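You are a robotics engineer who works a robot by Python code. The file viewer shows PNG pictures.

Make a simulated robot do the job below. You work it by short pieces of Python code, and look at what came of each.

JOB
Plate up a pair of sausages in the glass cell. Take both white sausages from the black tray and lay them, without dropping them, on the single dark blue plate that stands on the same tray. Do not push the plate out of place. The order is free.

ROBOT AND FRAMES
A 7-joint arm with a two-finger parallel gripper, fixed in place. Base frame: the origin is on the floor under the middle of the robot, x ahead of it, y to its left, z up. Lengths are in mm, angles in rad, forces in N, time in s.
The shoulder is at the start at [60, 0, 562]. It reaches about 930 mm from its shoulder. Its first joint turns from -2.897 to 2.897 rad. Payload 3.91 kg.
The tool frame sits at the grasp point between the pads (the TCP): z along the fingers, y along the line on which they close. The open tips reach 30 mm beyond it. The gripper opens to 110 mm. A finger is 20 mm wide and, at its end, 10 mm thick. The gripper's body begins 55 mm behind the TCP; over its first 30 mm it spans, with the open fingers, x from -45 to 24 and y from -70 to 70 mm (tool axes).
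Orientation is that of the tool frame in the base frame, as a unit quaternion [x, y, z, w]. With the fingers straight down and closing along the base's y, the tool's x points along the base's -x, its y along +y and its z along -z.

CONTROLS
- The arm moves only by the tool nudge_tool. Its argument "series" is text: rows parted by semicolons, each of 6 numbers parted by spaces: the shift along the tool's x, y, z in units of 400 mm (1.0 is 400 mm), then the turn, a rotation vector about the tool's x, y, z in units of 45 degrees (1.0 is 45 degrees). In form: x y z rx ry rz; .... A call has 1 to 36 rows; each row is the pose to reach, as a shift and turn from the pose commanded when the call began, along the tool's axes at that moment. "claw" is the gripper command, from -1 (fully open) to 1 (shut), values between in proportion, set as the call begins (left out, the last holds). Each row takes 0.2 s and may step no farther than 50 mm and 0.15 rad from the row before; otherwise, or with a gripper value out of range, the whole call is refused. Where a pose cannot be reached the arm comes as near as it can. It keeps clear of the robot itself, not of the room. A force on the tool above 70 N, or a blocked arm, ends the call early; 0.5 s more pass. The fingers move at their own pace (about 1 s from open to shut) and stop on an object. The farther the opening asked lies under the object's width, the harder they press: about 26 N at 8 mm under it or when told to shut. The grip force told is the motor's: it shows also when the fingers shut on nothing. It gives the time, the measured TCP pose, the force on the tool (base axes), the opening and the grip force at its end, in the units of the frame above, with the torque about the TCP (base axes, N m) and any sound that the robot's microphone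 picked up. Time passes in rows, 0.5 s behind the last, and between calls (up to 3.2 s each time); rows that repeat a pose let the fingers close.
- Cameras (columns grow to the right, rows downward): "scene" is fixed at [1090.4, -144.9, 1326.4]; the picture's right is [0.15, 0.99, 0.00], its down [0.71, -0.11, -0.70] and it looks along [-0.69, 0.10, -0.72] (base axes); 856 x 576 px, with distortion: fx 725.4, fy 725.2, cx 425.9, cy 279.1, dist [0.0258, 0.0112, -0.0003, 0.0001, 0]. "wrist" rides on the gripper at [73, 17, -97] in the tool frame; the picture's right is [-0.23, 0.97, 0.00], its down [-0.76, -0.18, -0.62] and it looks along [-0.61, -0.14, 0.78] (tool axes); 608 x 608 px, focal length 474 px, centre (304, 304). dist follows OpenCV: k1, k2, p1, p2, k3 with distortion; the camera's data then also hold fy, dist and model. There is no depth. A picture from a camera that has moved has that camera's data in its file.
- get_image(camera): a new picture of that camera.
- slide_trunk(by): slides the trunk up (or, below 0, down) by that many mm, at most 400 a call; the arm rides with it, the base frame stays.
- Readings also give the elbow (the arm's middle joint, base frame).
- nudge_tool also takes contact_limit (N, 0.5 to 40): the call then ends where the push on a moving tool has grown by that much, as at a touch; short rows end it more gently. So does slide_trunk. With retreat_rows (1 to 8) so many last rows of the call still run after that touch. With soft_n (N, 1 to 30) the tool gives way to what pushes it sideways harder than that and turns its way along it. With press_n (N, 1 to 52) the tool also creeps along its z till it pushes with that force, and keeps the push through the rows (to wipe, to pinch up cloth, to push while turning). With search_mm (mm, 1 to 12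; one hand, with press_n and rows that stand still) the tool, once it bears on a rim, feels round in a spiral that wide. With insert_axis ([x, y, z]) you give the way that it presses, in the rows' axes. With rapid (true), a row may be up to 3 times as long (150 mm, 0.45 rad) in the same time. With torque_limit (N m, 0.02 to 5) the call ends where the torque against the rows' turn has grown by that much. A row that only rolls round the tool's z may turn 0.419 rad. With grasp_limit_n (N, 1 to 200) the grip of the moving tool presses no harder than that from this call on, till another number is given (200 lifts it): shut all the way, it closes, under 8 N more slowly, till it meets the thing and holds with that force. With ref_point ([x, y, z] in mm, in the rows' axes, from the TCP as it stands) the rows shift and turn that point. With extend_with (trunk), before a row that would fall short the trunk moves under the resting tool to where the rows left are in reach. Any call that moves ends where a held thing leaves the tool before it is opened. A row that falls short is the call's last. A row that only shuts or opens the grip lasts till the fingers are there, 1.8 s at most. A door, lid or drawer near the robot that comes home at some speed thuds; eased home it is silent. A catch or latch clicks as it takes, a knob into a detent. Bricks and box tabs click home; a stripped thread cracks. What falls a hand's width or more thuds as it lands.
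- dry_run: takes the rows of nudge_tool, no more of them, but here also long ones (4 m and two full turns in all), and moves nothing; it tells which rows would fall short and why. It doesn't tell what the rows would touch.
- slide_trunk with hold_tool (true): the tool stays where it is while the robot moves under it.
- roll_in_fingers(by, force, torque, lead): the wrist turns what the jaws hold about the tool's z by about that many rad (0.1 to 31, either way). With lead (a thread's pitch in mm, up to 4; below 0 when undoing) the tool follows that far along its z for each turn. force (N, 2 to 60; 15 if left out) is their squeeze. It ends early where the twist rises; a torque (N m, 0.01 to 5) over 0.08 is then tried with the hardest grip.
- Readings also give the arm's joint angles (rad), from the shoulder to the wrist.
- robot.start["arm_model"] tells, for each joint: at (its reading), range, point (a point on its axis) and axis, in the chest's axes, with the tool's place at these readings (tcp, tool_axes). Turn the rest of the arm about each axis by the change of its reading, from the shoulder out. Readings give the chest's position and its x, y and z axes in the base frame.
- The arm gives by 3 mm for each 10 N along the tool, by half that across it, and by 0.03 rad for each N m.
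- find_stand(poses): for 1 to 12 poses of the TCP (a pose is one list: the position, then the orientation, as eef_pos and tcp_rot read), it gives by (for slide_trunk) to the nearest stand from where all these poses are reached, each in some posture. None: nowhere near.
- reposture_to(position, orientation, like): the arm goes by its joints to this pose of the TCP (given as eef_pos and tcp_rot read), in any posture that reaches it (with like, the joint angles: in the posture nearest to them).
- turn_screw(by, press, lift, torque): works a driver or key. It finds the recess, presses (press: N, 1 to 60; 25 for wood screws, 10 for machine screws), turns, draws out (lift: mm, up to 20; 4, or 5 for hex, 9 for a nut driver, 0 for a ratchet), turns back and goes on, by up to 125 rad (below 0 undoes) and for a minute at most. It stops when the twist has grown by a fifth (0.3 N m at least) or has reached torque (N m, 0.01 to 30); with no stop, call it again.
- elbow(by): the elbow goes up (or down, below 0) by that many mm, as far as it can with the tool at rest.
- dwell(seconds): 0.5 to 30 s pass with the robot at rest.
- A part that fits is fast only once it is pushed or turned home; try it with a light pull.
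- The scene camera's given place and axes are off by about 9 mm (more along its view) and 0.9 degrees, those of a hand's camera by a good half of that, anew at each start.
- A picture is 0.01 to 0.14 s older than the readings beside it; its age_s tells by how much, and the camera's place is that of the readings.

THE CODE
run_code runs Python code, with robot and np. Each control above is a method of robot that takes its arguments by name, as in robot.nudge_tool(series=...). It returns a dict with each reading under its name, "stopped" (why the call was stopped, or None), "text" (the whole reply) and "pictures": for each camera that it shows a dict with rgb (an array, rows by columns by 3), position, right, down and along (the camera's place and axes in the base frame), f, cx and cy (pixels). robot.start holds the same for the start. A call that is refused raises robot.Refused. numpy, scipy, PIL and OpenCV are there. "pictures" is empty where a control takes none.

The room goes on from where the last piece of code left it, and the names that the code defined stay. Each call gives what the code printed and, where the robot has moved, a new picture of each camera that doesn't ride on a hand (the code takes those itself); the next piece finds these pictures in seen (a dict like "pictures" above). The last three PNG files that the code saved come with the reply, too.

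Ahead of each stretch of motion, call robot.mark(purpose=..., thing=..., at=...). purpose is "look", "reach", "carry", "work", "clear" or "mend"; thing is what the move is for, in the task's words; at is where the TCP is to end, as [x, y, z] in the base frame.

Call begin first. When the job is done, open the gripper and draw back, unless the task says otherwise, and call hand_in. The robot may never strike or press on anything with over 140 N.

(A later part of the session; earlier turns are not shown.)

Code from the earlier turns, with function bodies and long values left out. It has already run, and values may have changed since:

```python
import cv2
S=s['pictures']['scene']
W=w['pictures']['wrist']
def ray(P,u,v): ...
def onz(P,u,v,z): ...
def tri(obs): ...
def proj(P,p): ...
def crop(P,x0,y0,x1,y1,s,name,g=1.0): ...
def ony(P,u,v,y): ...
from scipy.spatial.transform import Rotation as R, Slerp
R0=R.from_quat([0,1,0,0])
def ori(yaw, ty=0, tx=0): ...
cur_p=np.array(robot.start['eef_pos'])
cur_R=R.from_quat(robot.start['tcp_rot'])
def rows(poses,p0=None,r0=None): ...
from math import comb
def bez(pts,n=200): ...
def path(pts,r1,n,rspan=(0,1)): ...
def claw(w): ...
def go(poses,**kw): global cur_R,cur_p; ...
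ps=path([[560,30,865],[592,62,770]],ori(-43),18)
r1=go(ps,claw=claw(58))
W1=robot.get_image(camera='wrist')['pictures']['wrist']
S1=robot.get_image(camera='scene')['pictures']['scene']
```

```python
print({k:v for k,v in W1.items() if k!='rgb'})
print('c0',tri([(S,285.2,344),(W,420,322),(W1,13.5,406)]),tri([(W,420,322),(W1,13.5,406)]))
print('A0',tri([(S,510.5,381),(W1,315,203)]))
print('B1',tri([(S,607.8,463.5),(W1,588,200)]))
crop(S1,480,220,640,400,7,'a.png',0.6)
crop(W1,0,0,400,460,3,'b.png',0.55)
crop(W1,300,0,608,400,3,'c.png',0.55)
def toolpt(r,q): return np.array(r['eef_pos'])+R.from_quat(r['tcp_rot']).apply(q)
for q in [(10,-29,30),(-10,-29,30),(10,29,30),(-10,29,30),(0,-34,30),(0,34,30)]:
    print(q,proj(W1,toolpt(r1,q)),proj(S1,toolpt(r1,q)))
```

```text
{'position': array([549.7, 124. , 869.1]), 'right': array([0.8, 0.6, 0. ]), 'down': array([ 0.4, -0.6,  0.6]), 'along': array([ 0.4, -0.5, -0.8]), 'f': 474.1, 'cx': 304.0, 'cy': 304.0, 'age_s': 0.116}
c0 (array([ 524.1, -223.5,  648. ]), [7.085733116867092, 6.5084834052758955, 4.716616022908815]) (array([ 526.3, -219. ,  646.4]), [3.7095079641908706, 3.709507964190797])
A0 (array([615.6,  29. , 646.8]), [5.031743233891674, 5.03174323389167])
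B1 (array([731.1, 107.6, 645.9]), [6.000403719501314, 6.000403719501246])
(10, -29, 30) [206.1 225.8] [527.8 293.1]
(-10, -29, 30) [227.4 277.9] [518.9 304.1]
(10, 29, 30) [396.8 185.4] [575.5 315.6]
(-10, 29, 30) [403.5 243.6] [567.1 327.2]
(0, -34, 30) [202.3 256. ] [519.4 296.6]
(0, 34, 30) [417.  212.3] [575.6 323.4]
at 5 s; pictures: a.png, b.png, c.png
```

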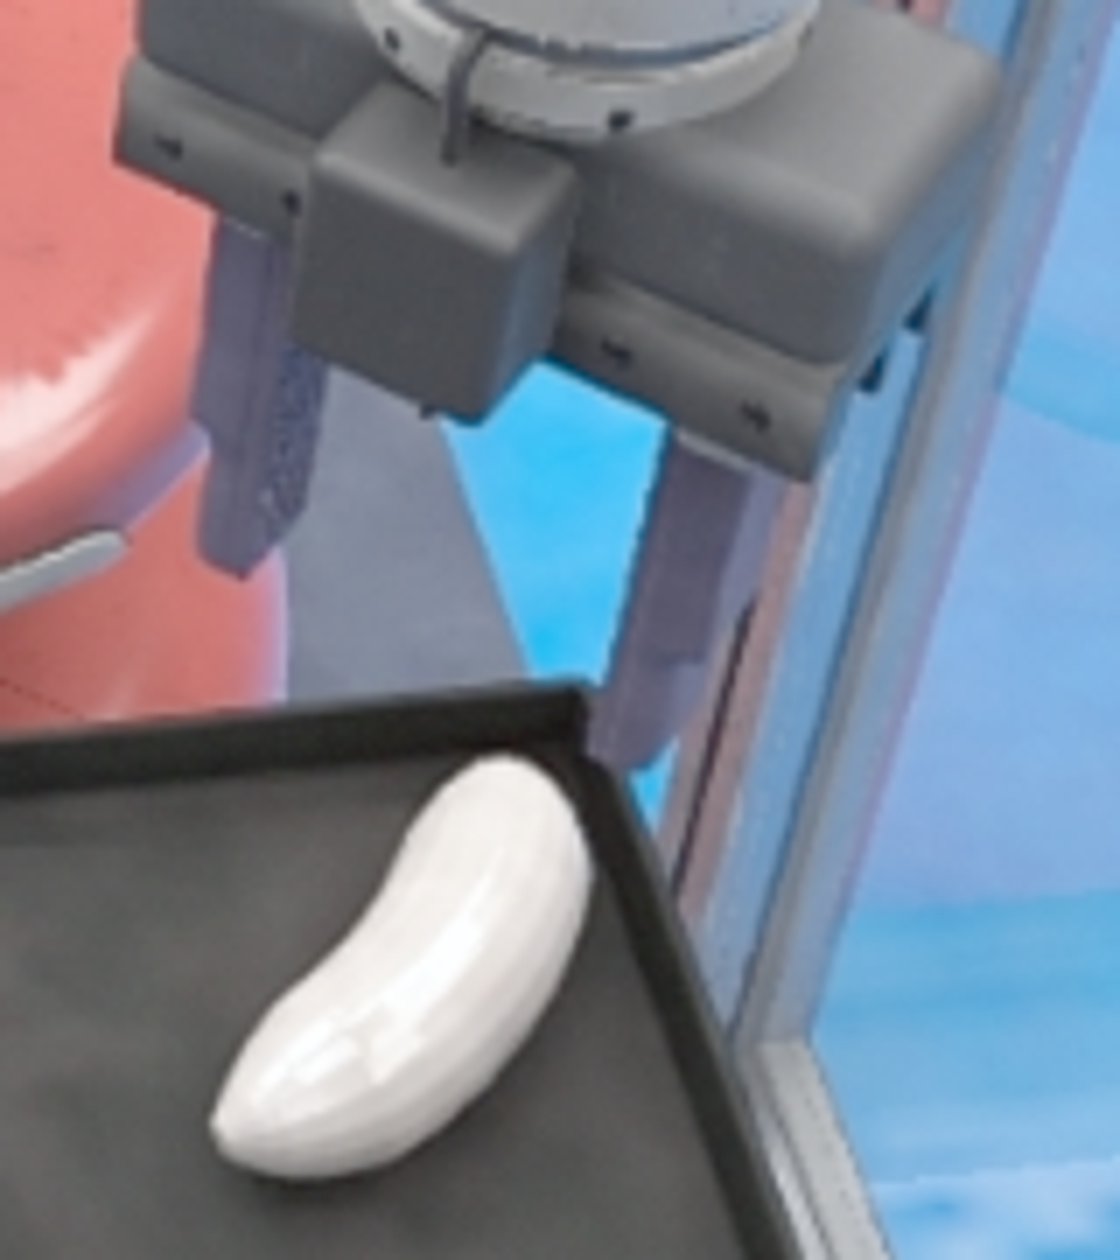

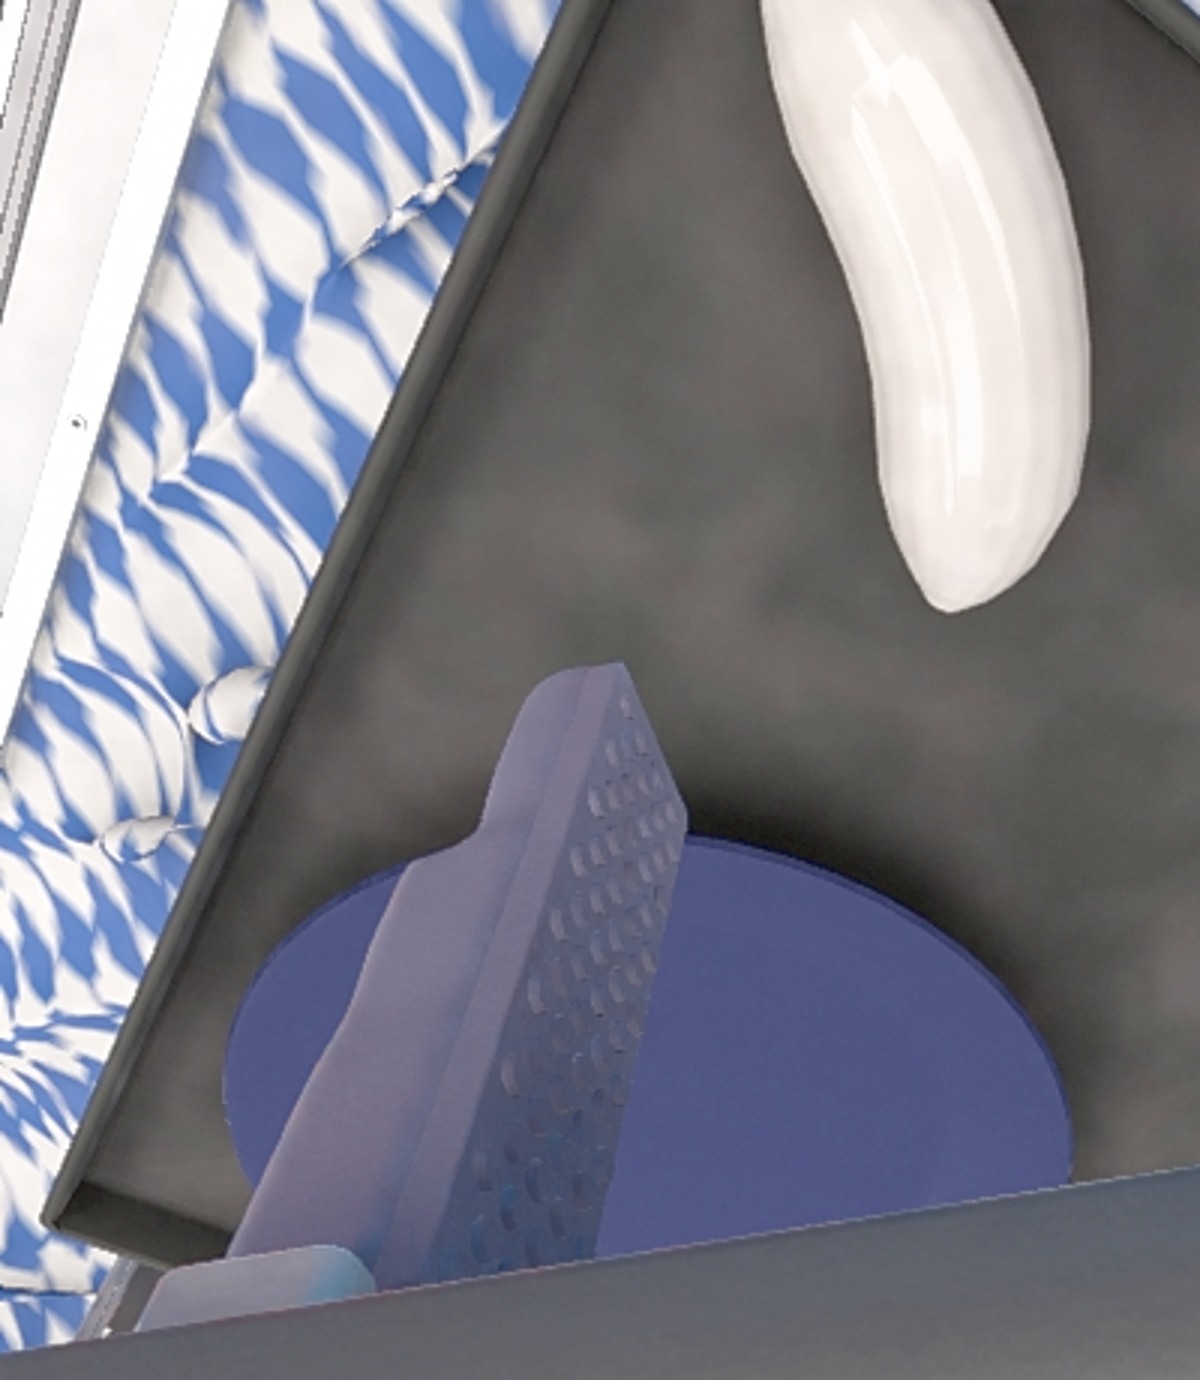

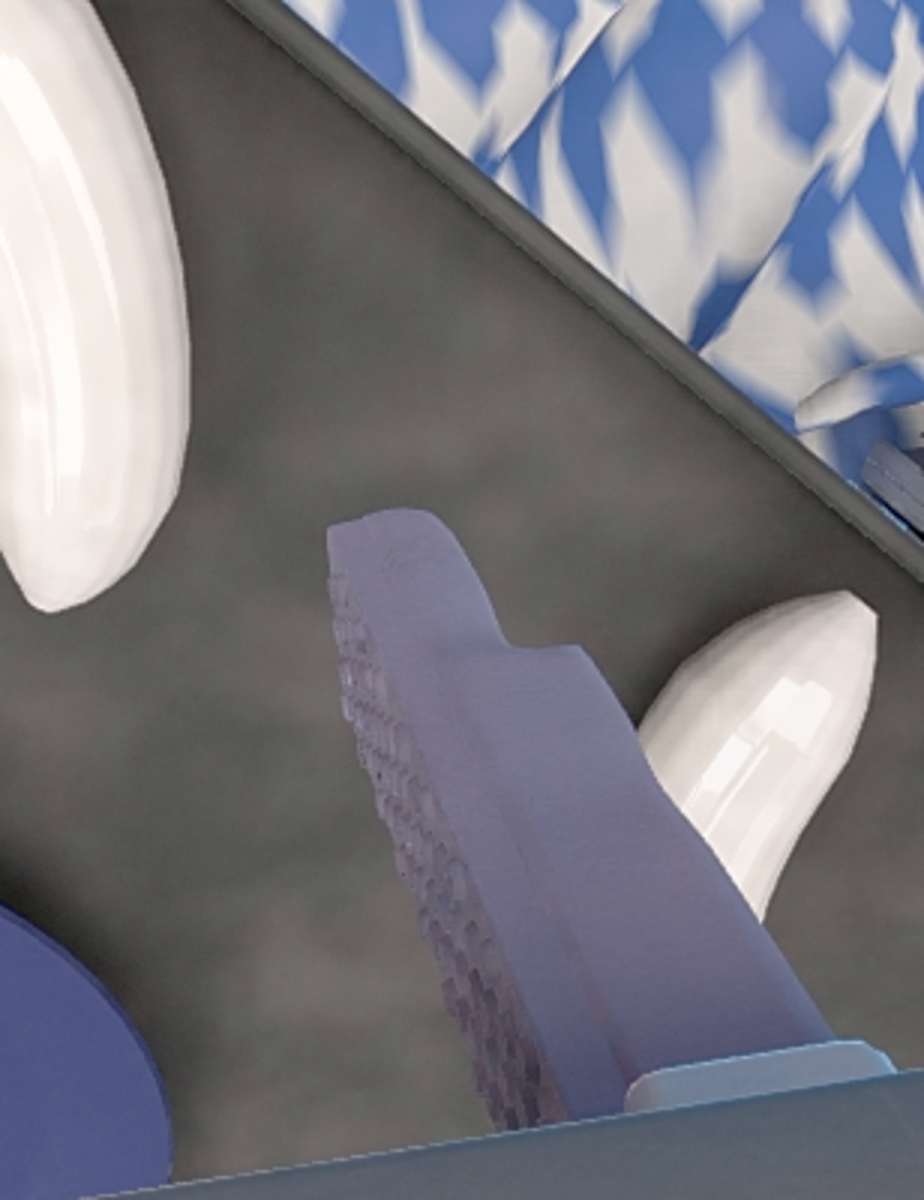

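```python
from scipy.optimize import least_squares
from scipy import ndimage as ndi
r0=robot.start
def adj(P,e):
    B=np.array([P['right'],P['down'],P['along']]).T
    B2=B@R.from_rotvec(e[3:6]).as_matrix()
    Q=dict(P);Q['position']=P['position']+B@e[:3];Q['right'],Q['down'],Q['along']=B2.T
    return Q
def rays(P,uv):
    uv=np.array(uv,float).reshape(-1,2)
    if 'dist' in P:
        K=np.array([[P['f'],0,P['cx']],[0,P['fy'],P['cy']],[0,0,1]])
        xy=cv2.undistortPoints(uv[:,None],K,np.array(P['dist']))[:,0]
    else: xy=(uv-[P['cx'],P['cy']])/P['f']
    d=P['along']+xy[:,:1]*P['right']+xy[:,1:]*P['down']
    return P['position'],d/np.linalg.norm(d,axis=1)[:,None]
def onzs(P,uv,z):
    o,d=rays(P,uv);return o+d*((z-o[2])/d[:,2])[:,None]
def contour(val,thr,seed,k=4):
    v=cv2.resize(val.astype(np.float32),None,fx=k,fy=k,interpolation=cv2.INTER_LINEAR)
    lab,_=ndi.label(v>thr);m=ndi.binary_fill_holes(lab==lab[seed[1]*k,seed[0]*k]).astype(np.uint8)
    c=max(cv2.findContours(m,cv2.RETR_EXTERNAL,cv2.CHAIN_APPROX_NONE)[0],key=len)[:,0]
    return (c+0.5)/k
sub=lambda c,n:c[np.linspace(0,len(c)-1,n).astype(int)]
g=lambda P:P['rgb'].astype(float).min(2)
cA_S=sub(contour(g(S),105,(540,362)),60);cB_S=sub(contour(g(S),105,(566,479)),60)
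c=contour(g(W1),110,(320,100));cA_W=sub(c[c[:,1]>2],60)
c=contour(g(W1),105,(560,240));c=c[(c[:,0]-515)>(c[:,1]-245)*0.66+8];cB_W=sub(c,30)
plS=np.array([(326,595),(345,510),(410,390),(520,295),(640,240),(770,222),(900,240),(1020,295),(1130,400),(1188,560),(1160,700),(1080,825),(930,930),(760,968),(600,940),(450,845),(365,730)])/5+[230,300]
plW0=np.array([(400,652),(450,555),(560,460),(700,385),(850,342),(960,332),(1050,336)])/5+[360,250]
plW1=np.array([(245,1175),(222,1085),(240,1000),(300,922),(400,867),(700,835),(800,855),(900,903),(1000,985),(1060,1080),(1073,1150)])/3
def saus(p,shape,n=80):
    # p: x,y,z of middle, direction; shape: r, curvature, half-length, taper start, exponent
    r,k,L,t0,e=shape;s=np.linspace(-L,L,n);a=p[3]
    u=np.array([np.cos(a),np.sin(a),0]);v=np.array([-np.sin(a),np.cos(a),0])
    C=np.array(p[:3])+np.outer(np.sin(k*s)/k,u)+np.outer((1-np.cos(k*s))/k,v)
    rr=r-(r-3)*np.clip((abs(s)-t0)/(L-t0),0,1)**e
    return C,rr
def sres(P,c,C,rr):
    o,d=rays(P,c);q=C-o;t=d@q.T
    dist=np.sqrt(np.maximum((q*q).sum(1)[None]-t*t,0))
    return ((dist-rr)/t).min(1)*P['f']
tips=[('W1',r1,(1,-1),(207.7,220.3)),('W1',r1,(-1,-1),(229.3,271.7)),('W1',r1,(1,1),(409,175.7)),
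('W0',r0,(1,-1),(127,238)),('W0',r0,(-1,-1),(153,287)),('W0',r0,(1,1),(507,155)),
('S',r1,(-1,-1),(514.7,302.9)),('S',r1,(1,-1),(523.3,293.6)),('S',r1,(-1,1),(563.6,327.4)),
('S',r0,(-1,-1),(167.2,74.7)),('S',r0,(-1,1),(263.3,69.7))]
edges=dict(front=[('W1',[(186.7,0),(14,406),(103.3,196.7)]),('S',[(285.2,344),(564.5,316.5)]),('W0',[(420,322),(559,298)])],
 side=[('W1',[(395,0),(533.3,118.3)]),('S',[(565.5,317.5),(643,540)])],
 left=[('S',[(285.2,344),(285.4,508)]),('W0',[(420,322),(426,383)]),('W1',[(15,409),(50,422.5)])])
def resid(x,verbose=False):
    cams=dict(S=adj(S,x[0:6]),W0=adj(W,x[6:12]),W1=adj(W1,x[6:12]))
    o={}
    o['prior']=np.r_[x[0:3]/[5,5,8],x[3:6]/0.009,x[6:9]/[3,3,4.5],x[9:12]/0.005,(x[12]-10)/1,x[13]/1.0,(x[14]-30)/1]
    o['tips']=np.concatenate([proj(cams[c],toolpt(r,(sx*x[12],sy*(r['width']/2+x[13]),x[14])))-uv for c,r,(sx,sy),uv in tips])/1.5
    c0=x[15:18];a=x[18];wd=x[19];u=np.array([np.cos(a),np.sin(a),0]);v=np.array([-np.sin(a),np.cos(a),0])
    o['rim']=np.concatenate([(onzs(cams[c],uv,c0[2])-c0)@n-off for nm,n,off in (('front',u,0),('left',v,0),('side',v,wd)) for c,uv in edges[nm]])
    pc=x[20:23]
    o['plate']=np.concatenate([np.linalg.norm(onzs(cams[c],uv,pc[2])-pc,axis=1)-x[23] for c,uv in (('S',plS),('W0',plW0),('W1',plW1))])/2
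    sh=x[24:29]
    A=saus([x[29],x[30],x[31],x[32]],sh);B=saus([x[33],x[34],x[31],x[35]],sh)
    o['saus']=np.r_[sres(cams['S'],cA_S,*A),sres(cams['W1'],cA_W,*A)/1.5,sres(cams['S'],cB_S,*B),sres(cams['W1'],cB_W,*B)/1.5]/2
    if verbose:
        for k,vv in o.items(): print(k,round(float(np.sqrt((vv**2).mean())),2),round(float(abs(vv).max()),2))
    return np.concatenate(list(o.values()))
x0=np.r_[np.zeros(12),10,0,30,524,-222,647,0,340,640,-122,650,95,16,1/80,55,30,2,592,72,647,np.radians(137),738,56,np.radians(-60)]
sol=least_squares(resid,x0,x_scale='jac',loss='soft_l1');X=sol.x;resid(X,True)
sd=np.sqrt(np.diag(np.linalg.pinv(sol.jac.T@sol.jac)))
np.set_printoptions(precision=3,suppress=True)
for nm,sl in dict(S=slice(0,6),W=slice(6,12),tip=slice(12,15),rim=slice(15,20),plate=slice(20,24),shape=slice(24,29),A=slice(29,33),B=slice(33,36)).items(): print(nm,X[sl],sd[sl])
Sc=adj(S,X[:6]);W1c=adj(W1,X[6:12])
print('inner bottom corner',tri([(Sc,289.6,353.2),(W1c,27.3,393.3)]))
print(np.degrees(X[[32,35]]))
inn=np.array([(462,600),(500,470),(620,380),(770,350),(920,385),(1020,470),(1055,590),(1000,735),(900,815),(760,850),(620,820),(510,735)])/5+[230,300]
for z in (630,634,638,642,646):
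    q=onzs(Sc,inn,z)[:,:2];s_=np.linalg.lstsq(np.c_[2*q,np.ones(len(q))],(q*q).sum(1),rcond=None)[0];print(z,s_[:2],np.sqrt(s_[2]+s_[:2]@s_[:2]))
```

```text
code8:38: RuntimeWarning: divide by zero encountered in power
  rr=r-(r-3)*np.clip((abs(s)-t0)/(L-t0),0,1)**e
prior 1.03 2.49
tips 1.53 4.0
rim 0.74 1.72
plate 0.45 1.16
saus 0.31 1.36
S [ 1.068 -1.286  0.505 -0.004  0.003 -0.015] [3.662 3.818 2.383 0.005 0.004 0.003]
W [-1.851  1.122  5.785 -0.009 -0.005  0.012] [0.675 1.37  1.375 0.007 0.004 0.003]
tip [ 9.438  0.636 29.98 ] [0.472 0.418 0.976]
rim [ 526.888 -225.251  649.076   -0.005  342.828] [1.536 1.224 2.296 0.004 1.628]
plate [ 639.779 -120.814  651.259   94.157] [1.054 1.104 2.313 0.593]
shape [15.904  0.012 48.209 18.702  1.818] [0.237 0.001 0.848 4.603 0.454]
A [592.002  73.208 652.439   2.388] [0.686 0.828 1.929 0.009]
B [745.426  56.555  -1.005] [0.777 0.954 0.014]
inner bottom corner (array([ 531.219, -221.954,  635.575]), [0.08425421193196896, 0.0842542119318562])
[136.823 -57.595]
630 [ 631.229 -120.866] 66.3138261439086
634 [ 633.858 -120.996] 65.93322337232708
638 [ 636.487 -121.127] 65.55262060075776
642 [ 639.116 -121.258] 65.17201782917407
646 [ 641.745 -121.389] 64.79141505759732
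at 5 s; pictures: none, as the robot has not moved
```

```python
np.set_printoptions(precision=1,suppress=True)
cur_p=np.array(r1['eef_pos'])   # count from the measured place
robot.mark(purpose='reach',thing='near white sausage',at=[592,73,671])
ps=path([[592,73,735],[591.8,73,705],[591.8,73,671]],ori(-43.2),7)
r2=go(ps)
W2=robot.get_image(camera='wrist')['pictures']['wrist'];S2=robot.get_image(camera='scene')['pictures']['scene']
crop(W2,0,0,608,608,2,'w2.png',0.7)
if r2['stopped'] is None and np.linalg.norm(r2['force'])<3:
    r3=go([(cur_p,cur_R)],claw=1,grasp_limit_n=12)
    W3=robot.get_image(camera='wrist')['pictures']['wrist']
    crop(W3,0,0,608,608,2,'w3.png',0.7)
```

```text
clock: 6.5
eef_pos: [589.4, 72.0, 670.6]
tcp_rot: [0.369, 0.929, 0.001, 0.001]
force: [0.2, -0.6, 0.2]
ft_torque: [0.03, 0.02, -0.01]
width: 57.8
grasp_force: 0.0
joint angles: [0.106, 0.429, 0.36, 1.304, -0.147, 1.429, 0.998]
elbow: [246.9, -6.2, 885.5]
joints allow a turn about the tool's z of: [2.094, -4.538]
trunk travel left (down, up): [-117.0, 73.0]
chest position: [1.7, 0.6, 562.6]
chest axes: [[1.0, 0.0, -0.0025], [0.0, 1.0, -0.0013], [0.0025, 0.0013, 1.0]]
clock: 9.4
eef_pos: [589.9, 71.6, 671.0]
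tcp_rot: [0.369, 0.929, -0.003, 0.001]
force: [-0.1, -0.7, 2.5]
mean force: [0.11, -0.17, 0.47]
ft_torque: [0.03, -0.01, 0.01]
width: 17.6
grasp_force: 9.8
joint angles: [0.103, 0.431, 0.356, 1.3, -0.152, 1.435, 1.0]
elbow: [251.3, -6.3, 891.3]
joints allow a turn about the tool's z of: [2.094, -4.538]
trunk travel left (down, up): [-117.0, 73.0]
chest position: [1.6, 0.6, 562.6]
chest axes: [[1.0, 0.0, -0.0023], [0.0, 1.0, -0.0013], [0.0023, 0.0013, 1.0]]
at 9 s; pictures: scene, w2.png, w3.png
```

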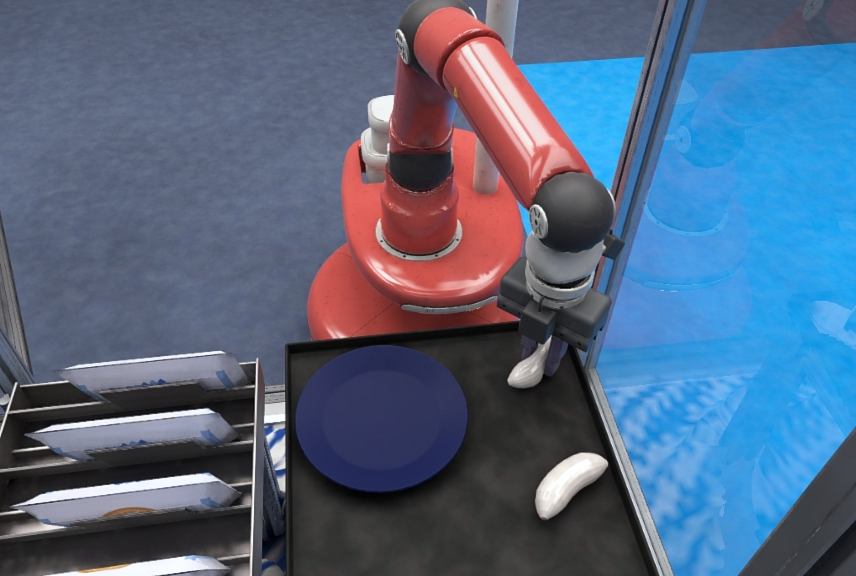

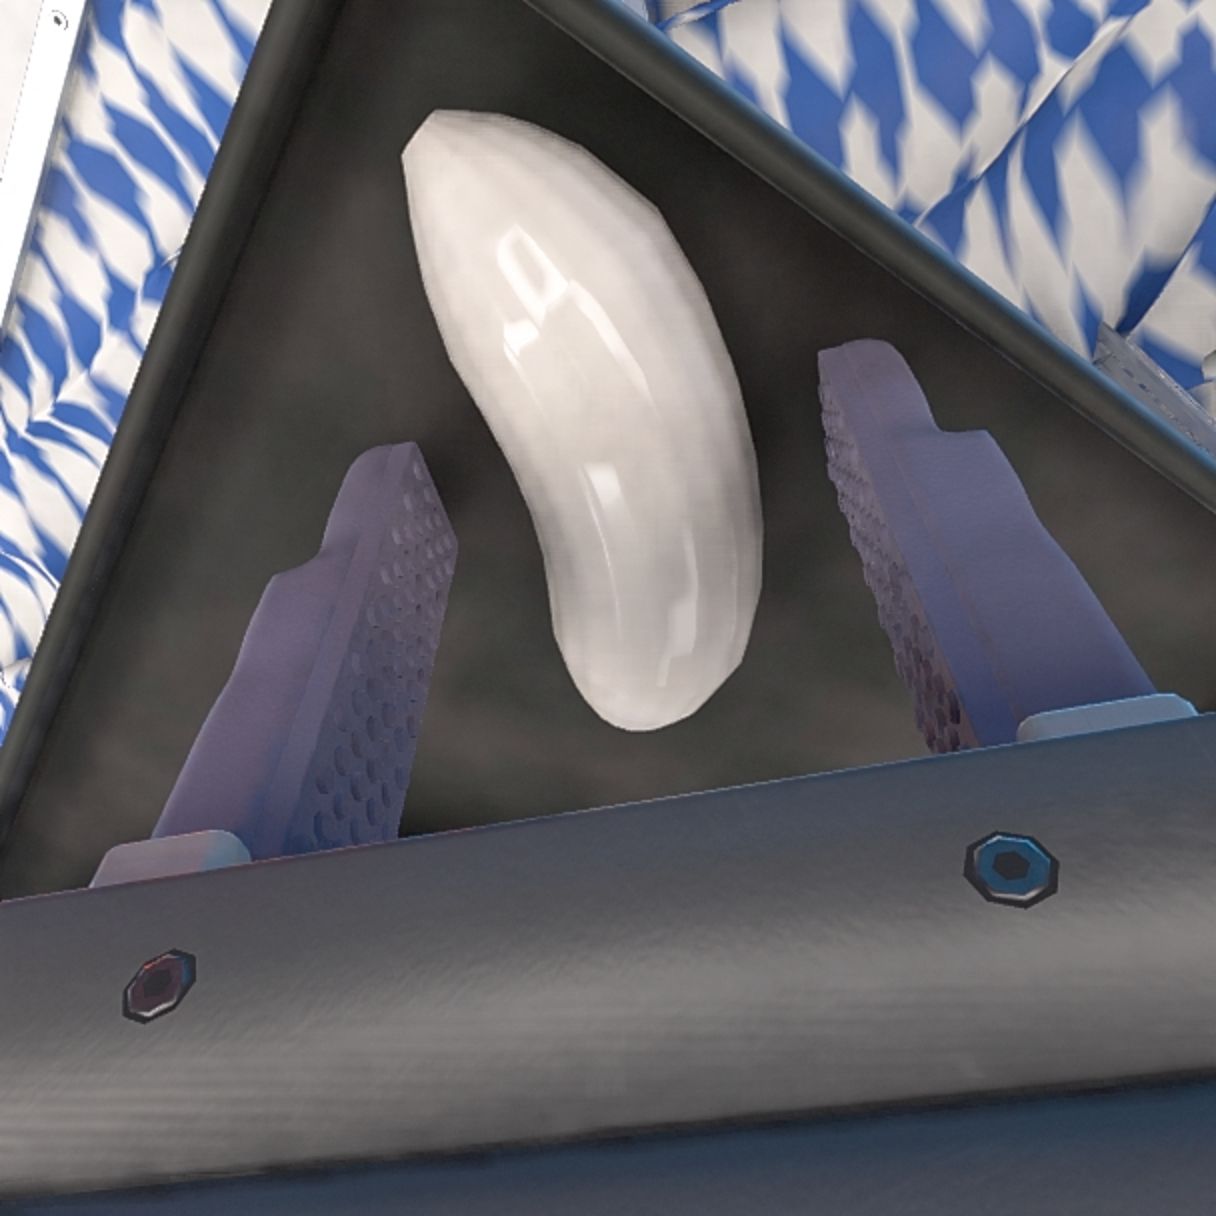

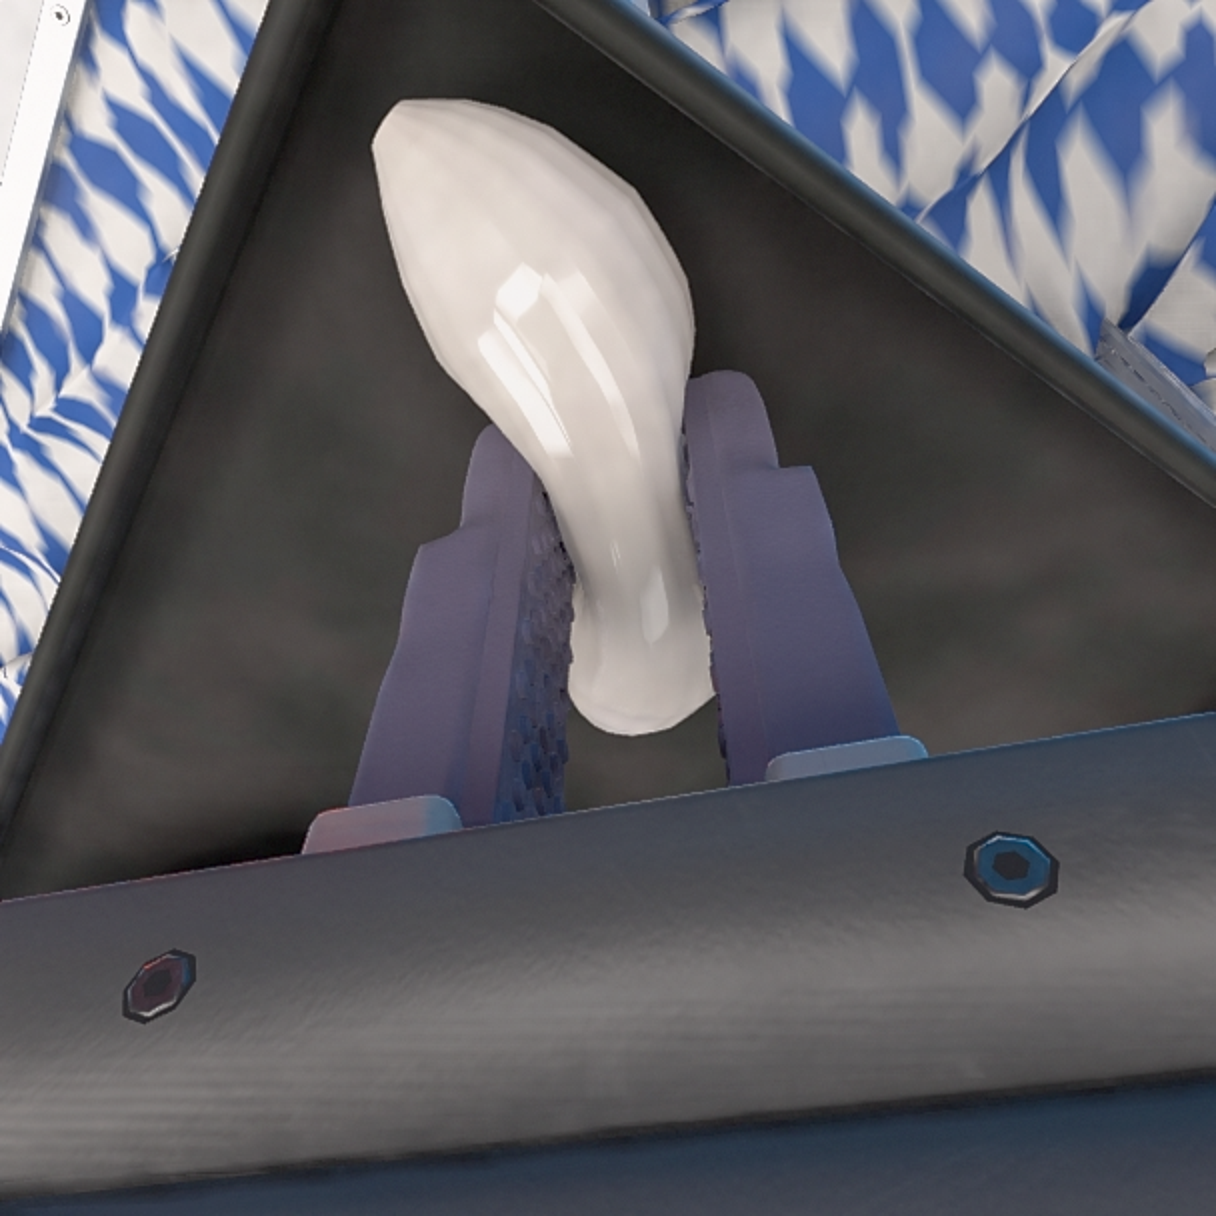

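```python
c=contour(g(W2),75,(310,200));cA_W2=sub(c,70)
edges['front'].append(('W2',[(137,0),(0,383),(75,168)]));edges['side'].append(('W2',[(305,0),(608,229)]))
# find rim edges exactly in W2
gg=W2['rgb'].astype(float).max(2)
fr=[];sdp=[]
for v in (20,80,140,200,260,320):
    u0=int(137-137*v/383);row=gg[v,max(u0-12,0):u0+12];i=np.where(row>70)[0].max();fr.append((max(u0-12,0)+i+1,v+.5))
for u in (360,400,440,480,520):
    v0=int((u-305)*229/303);col=gg[v0-14:v0+10,u];i=np.where(col>95)[0].max();sdp.append((u+.5,v0-14+i+1))
print(fr,sdp);edges['front'][-1]=('W2',fr);edges['side'][-1]=('W2',sdp)
def resid2(x,verbose=False):
    cams=dict(S=adj(S,x[0:6]),W0=adj(W,x[6:12]),W1=adj(W1,x[6:12]),W2=adj(W2,x[6:12]))
    o={}
    o['prior']=np.r_[x[0:3]/[5,5,8],x[3:6]/0.009,x[6:9]/[3,3,4.5],x[9:12]/0.005,(x[12]-10)/1,x[13]/1.0,(x[14]-30)/1]
    o['tips']=np.concatenate([proj(cams[c],toolpt(r,(sx*x[12],sy*(r['width']/2+x[13]),x[14])))-uv for c,r,(sx,sy),uv in tips])/1.5
    c0=x[15:18];a=x[18];wd=x[19];u=np.array([np.cos(a),np.sin(a),0]);v=np.array([-np.sin(a),np.cos(a),0])
    o['rim']=np.concatenate([(onzs(cams[c],uv,c0[2])-c0)@n-off for nm,n,off in (('front',u,0),('left',v,0),('side',v,wd)) for c,uv in edges[nm]])
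    pc=x[20:23]
    o['plate']=np.concatenate([np.linalg.norm(onzs(cams[c],uv,pc[2])-pc,axis=1)-x[23] for c,uv in (('S',plS),('W0',plW0),('W1',plW1))])/2
    sh=x[24:29]
    A=saus([x[29],x[30],x[31],x[32]],sh);B=saus([x[33],x[34],x[31],x[35]],sh)
    o['saus']=np.r_[sres(cams['S'],cA_S,*A),sres(cams['W1'],cA_W,*A)/1.5,sres(cams['W2'],cA_W2,*A)/3,sres(cams['S'],cB_S,*B),sres(cams['W1'],cB_W,*B)/1.5]/2
    if verbose:
        for k,vv in o.items(): print(k,round(float(np.sqrt((vv**2).mean())),2),round(float(abs(vv).max()),2))
    return np.concatenate(list(o.values()))
sol=least_squares(resid2,X,x_scale='jac',loss='soft_l1');X2=sol.x;resid2(X2,True)
np.set_printoptions(precision=3,suppress=True)
for nm,sl in dict(S=slice(0,6),W=slice(6,12),tip=slice(12,15),rim=slice(15,20),plate=slice(20,24),shape=slice(24,29),A=slice(29,33),B=slice(33,36)).items(): print(nm,X2[sl])
np.set_printoptions(precision=1,suppress=True)
Sc=adj(S,X2[:6])
for ty,tx in [(-10,-4),(-12,-5),(-15,-6),(-15,-8),(-18,-8),(0,-10),(-20,0)]:
    r=ori(-57.6,ty,tx);p=np.array([745.4,56.5,652])-r.apply([0,0,19]);print(ty,tx,p,robot.dry_run(series=rows([(p,r)]))['text'][:110])
t=robot.get_image(camera='wrist');print(t['text'])
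```

```text
[(np.int64(129), 20.5), (np.int64(107), 80.5), (np.int64(86), 140.5), (np.int64(64), 200.5), (np.int64(42), 260.5), (np.int64(21), 320.5)] [(360.5, np.int64(43)), (400.5, np.int64(73)), (440.5, np.int64(104)), (480.5, np.int64(135)), (520.5, np.int64(166))]
prior 1.26 3.1
tips 1.67 4.63
rim 0.66 1.81
plate 0.55 1.27
saus 0.35 1.61
S [-2.908 -1.202 -3.279 -0.004  0.007 -0.013]
W [-1.472  3.637  5.462  0.009 -0.009  0.015]
tip [ 9.413  0.914 30.063]
rim [ 523.797 -226.081  644.763   -0.009  346.146]
plate [ 638.153 -121.701  647.061   94.983]
shape [16.042  0.011 49.204 21.     1.694]
A [590.65   74.86  649.432   2.385]
B [746.282  56.811  -1.008]
-10 -4 [742.5  58.6 670.7] every row is in reach
-12 -5 [741.9  59.  670.5] every row is in reach
-15 -6 [741.1  59.6 670.3] every row is in reach
-15 -8 [740.6  59.3 670.2] every row is in reach
-18 -8 [740.1  60.1 669.9] every row is in reach
0 -10 [742.6  54.7 670.7] every row is in reach
-20 0 [741.9  62.  669.9] every row is in reach
taken
at 9 s; pictures: scene
```

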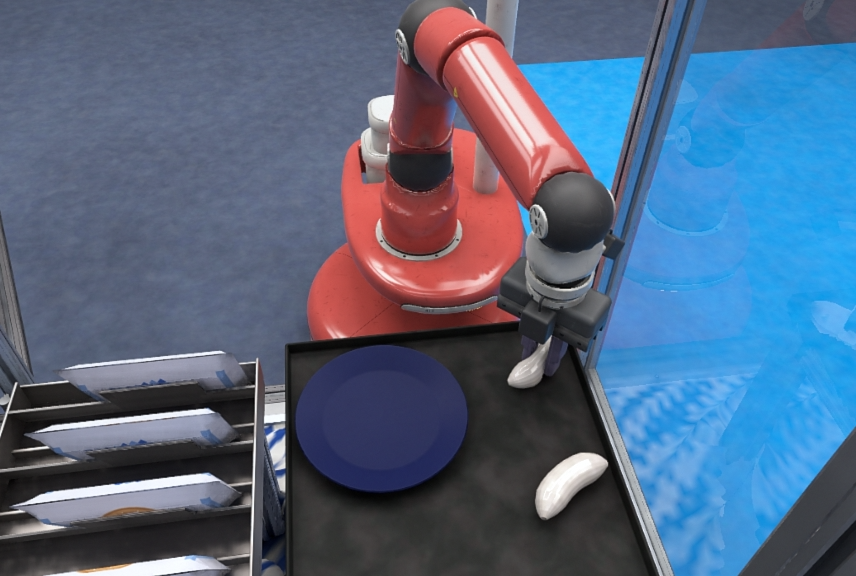

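```python
cur_p=np.array(r3['eef_pos'])
pc=np.array([638.5,-121.5]);dv=np.array([np.cos(np.radians(42)),np.sin(np.radians(42))])
pa=pc+32*dv
ps=path([[590,71.6,735],[596,55,765],[652,-88,745],[*pa,722],[*pa,676.5]],ori(-48),16,rspan=(0.1,0.85))
print(np.array([p for p,_ in ps]))
d=robot.dry_run(series=rows(ps))['text'];print(d)
if 'every row' in d:
    robot.mark(purpose='carry',thing='near white sausage',at=[*map(float,pa),676.5])
    r4=go(ps,grasp_limit_n=7)
    W4=robot.get_image(camera='wrist')['pictures']['wrist'];S4=robot.get_image(camera='scene')['pictures']['scene']
    crop(W4,0,0,608,608,2,'w4.png',0.6);crop(S4,280,310,490,510,5,'a.png',0.6)
```

```text
[[ 589.9   71.6  673.5]
 [ 590.    71.4  681.1]
 [ 590.4   70.2  693.3]
 [ 592.1   65.9  709. ]
 [ 596.5   54.7  724.9]
 [ 603.8   36.2  735.9]
 [ 612.8   13.7  741.2]
 [ 622.6  -10.2  742. ]
 [ 632.4  -33.9  739.3]
 [ 641.8  -56.2  733.5]
 [ 650.3  -75.5  724.6]
 [ 656.9  -89.9  712.5]
 [ 660.7  -97.5  698.5]
 [ 662.   -99.7  686.6]
 [ 662.3 -100.1  679. ]
 [ 662.3 -100.1  676.5]]
every row is in reach
clock: 12.8
eef_pos: [663.0, -99.1, 679.1]
tcp_rot: [0.408, 0.913, -0.002, 0.002]
force: [1.4, -0.2, 3.3]
ft_torque: [-0.02, 0.01, -0.03]
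width: 17.4
grasp_force: 6.8
joint angles: [0.276, 0.688, 0.257, 0.841, -0.166, 1.623, 0.754]
elbow: [317.4, -62.8, 829.8]
joints allow a turn about the tool's z of: [2.443, -4.014]
trunk travel left (down, up): [-117.0, 73.0]
chest position: [1.8, 0.1, 562.7]
chest axes: [[1.0, 0.0, -0.0026], [0.0, 1.0, -0.0004], [0.0026, 0.0004, 1.0]]
at 13 s; pictures: scene, w4.png, a.png
```

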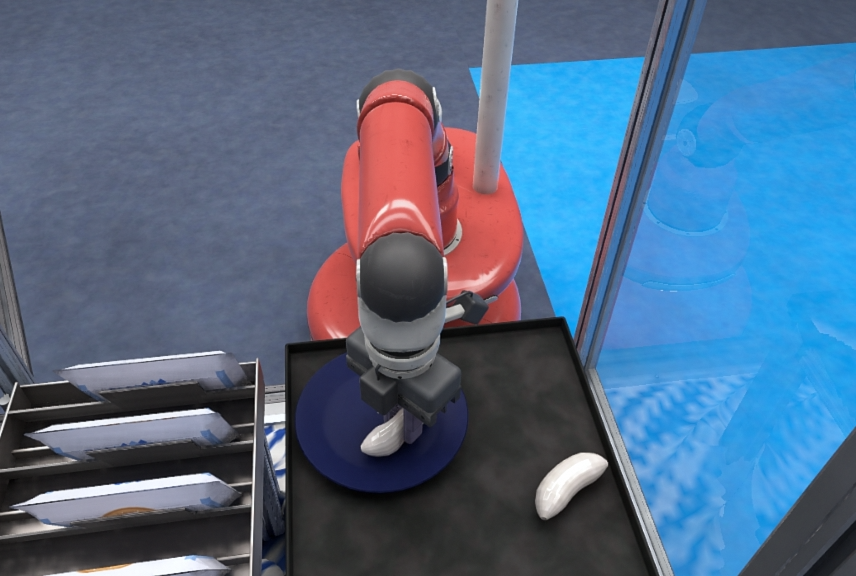

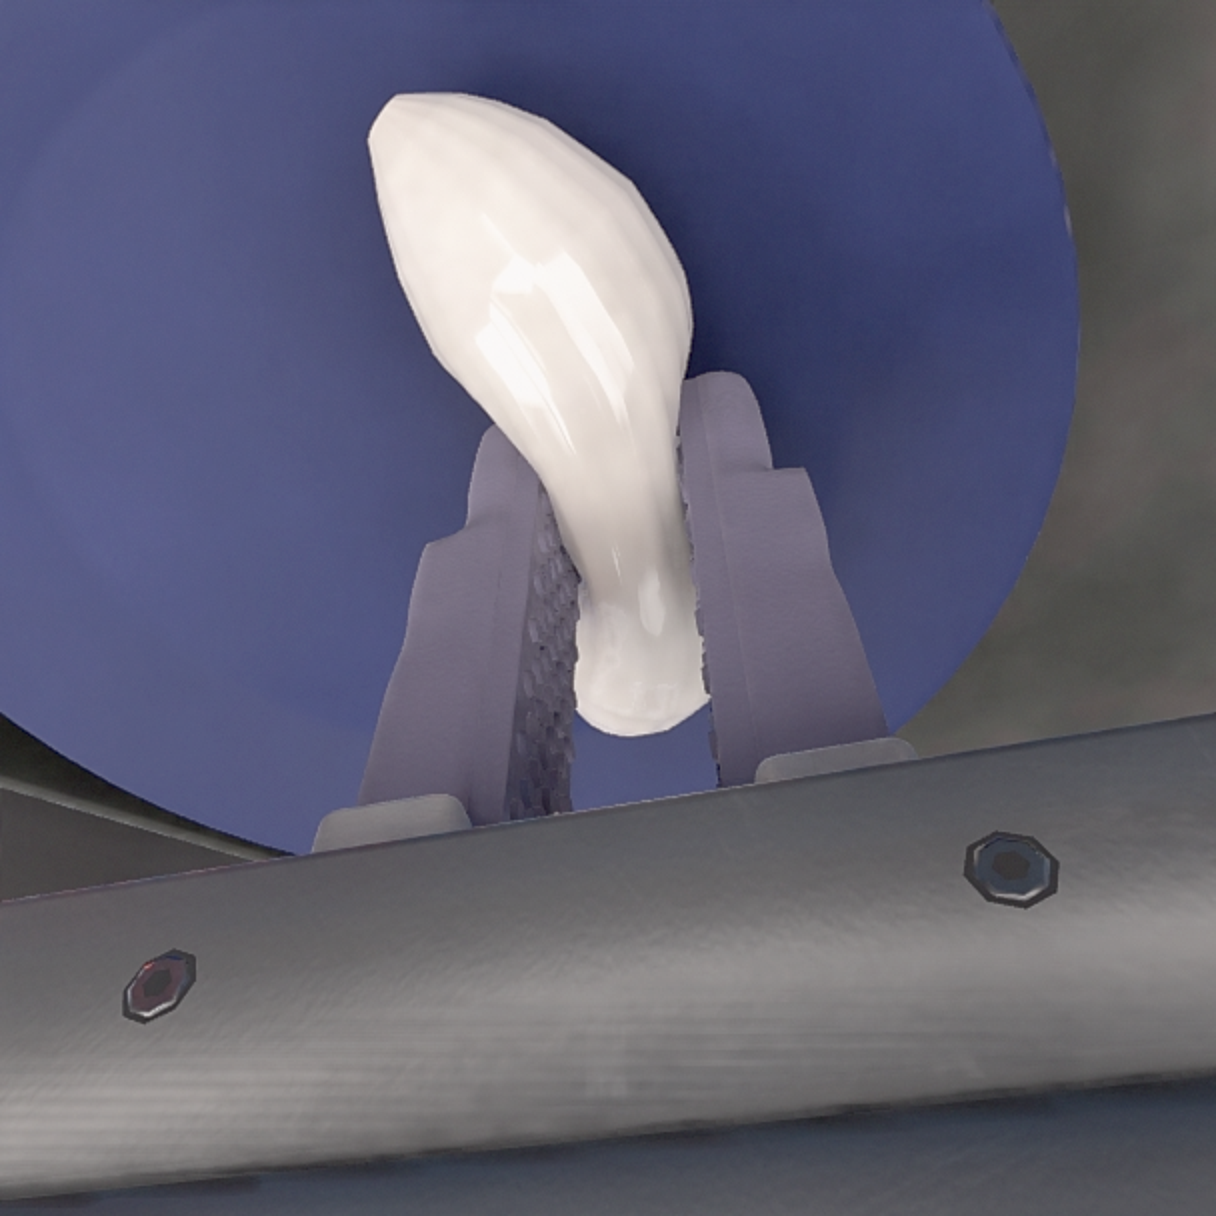

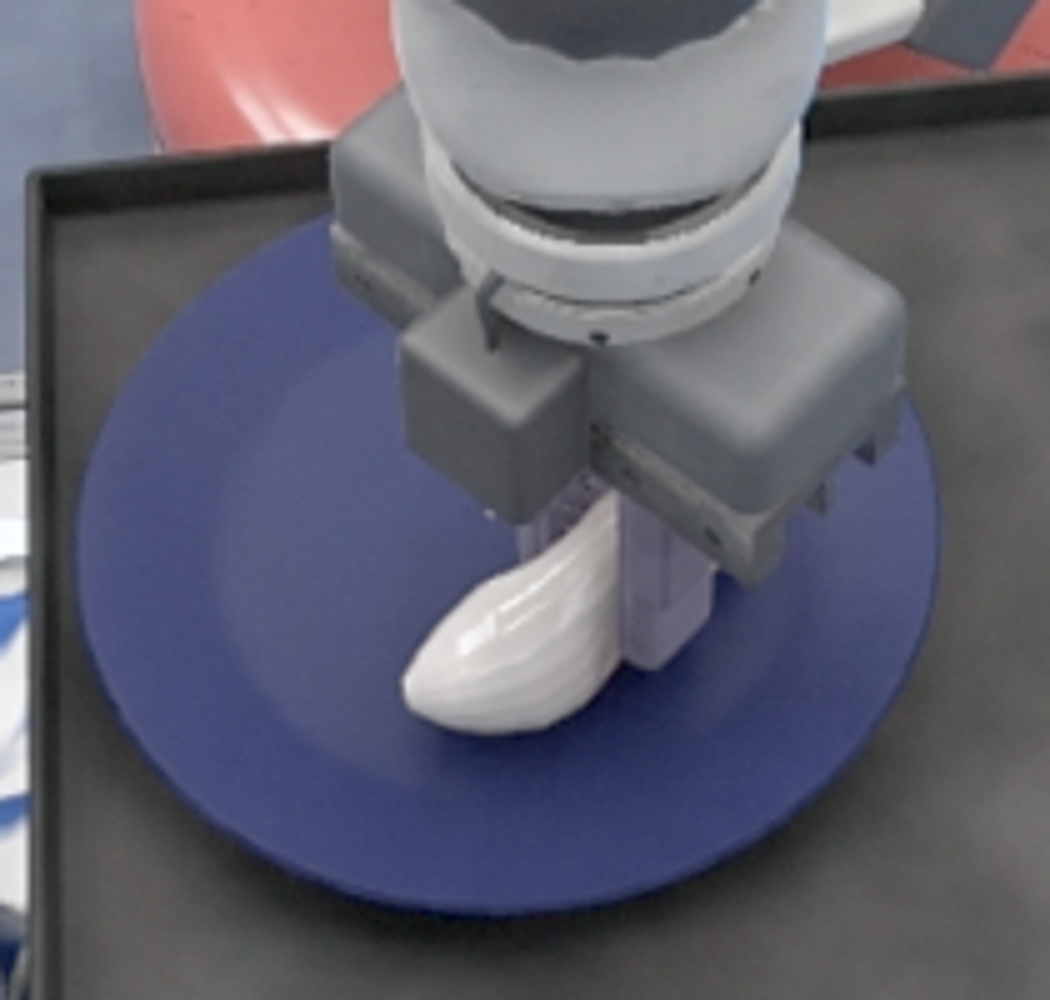

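```python
robot.mark(purpose='clear',thing='near white sausage',at=[663,-99,745])
r5=go([(cur_p,cur_R)],claw=claw(52))
print('---')
if r5['width']>45:
    r6=robot.slide_trunk(by=66);print(r6['text'])
    cur_p=np.array(r6['eef_pos'])
    W6=robot.get_image(camera='wrist')['pictures']['wrist'];crop(W6,0,0,608,608,1,'w6.png',0.7)
    RB=ori(-57.7,-12,-5);cB=np.array([746.3,56.8,649.4]);gB=cB-RB.apply([0,0,22])
    Rpre=ori(-57.7,-15,-7);pre=cB-Rpre.apply([0,0,82])
    ps=path([[690,-20,750],pre+[-8,-10,18],pre],Rpre,9)
    sh=np.array(r6['chest position'])+[60,0,0]
    print(pre,gB,[round(float(np.linalg.norm(p+r.apply([0,0,-205])-sh))) for p,r in ps+[(gB,RB)]])
    d=robot.dry_run(series=rows(ps+[(gB,RB)]))['text'];print(d)
    if 'every row' in d:
        robot.mark(purpose='reach',thing='far white sausage',at=list(map(float,gB)))
        r7=go(ps)
        W7=robot.get_image(camera='wrist')['pictures']['wrist'];S7=robot.get_image(camera='scene')['pictures']['scene']
        crop(W7,0,0,608,608,2,'w7.png',0.7)
```

```text
clock: 14.2
eef_pos: [662.5, -101.0, 678.3]
tcp_rot: [0.407, 0.913, -0.002, 0.0]
force: [-0.2, 0.3, 1.0]
mean force: [0.05, -0.31, 0.67]
ft_torque: [-0.01, 0.01, 0.04]
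width: 51.8
grasp_force: 0.0
joint angles: [0.276, 0.688, 0.255, 0.838, -0.166, 1.628, 0.752]
elbow: [319.3, -64.0, 827.6]
joints allow a turn about the tool's z of: [2.443, -4.014]
trunk travel left (down, up): [-117.0, 73.0]
chest position: [2.0, 0.1, 562.6]
chest axes: [[1.0, 0.0, -0.0031], [0.0, 1.0, -0.0004], [0.0031, 0.0004, 1.0]]
---
clock: 15.6
eef_pos: [663.2, -100.8, 744.8]
tcp_rot: [0.408, 0.913, -0.002, 0.0]
force: [-0.2, 0.0, 0.2]
ft_torque: [-0.01, 0.05, -0.01]
width: 51.8
grasp_force: 0.0
joint angles: [0.276, 0.691, 0.257, 0.833, -0.168, 1.63, 0.754]
elbow: [321.1, -64.4, 892.8]
trunk travel left (down, up): [-183.0, 7.0]
chest position: [1.8, 0.4, 628.7]
chest axes: [[1.0, 0.0, -0.0032], [0.0, 1.0, -0.0004], [0.0032, 0.0004, 1.0]]
[726.8  69.6 728. ] [742.3  59.7 670.8] [689, 687, 686, 685, 686, 689, 691, 692, 691, 692]
every row is in reach
clock: 17.8
eef_pos: [724.7, 72.5, 728.3]
tcp_rot: [0.487, 0.861, -0.012, 0.146]
force: [0.3, 0.4, 0.9]
ft_torque: [0.04, -0.01, -0.01]
width: 51.8
grasp_force: 0.0
joint angles: [-0.105, 0.728, 0.147, 0.833, -0.314, 1.382, 1.262]
elbow: [334.5, 38.4, 885.8]
joints allow a turn about the tool's z of: [1.92, -4.363]
trunk travel left (down, up): [-183.0, 7.0]
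chest position: [2.6, 0.7, 628.3]
chest axes: [[1.0, 0.0, -0.0033], [0.0, 1.0, -0.0016], [0.0033, 0.0016, 1.0]]
at 18 s; pictures: scene, w6.png, w7.png
```

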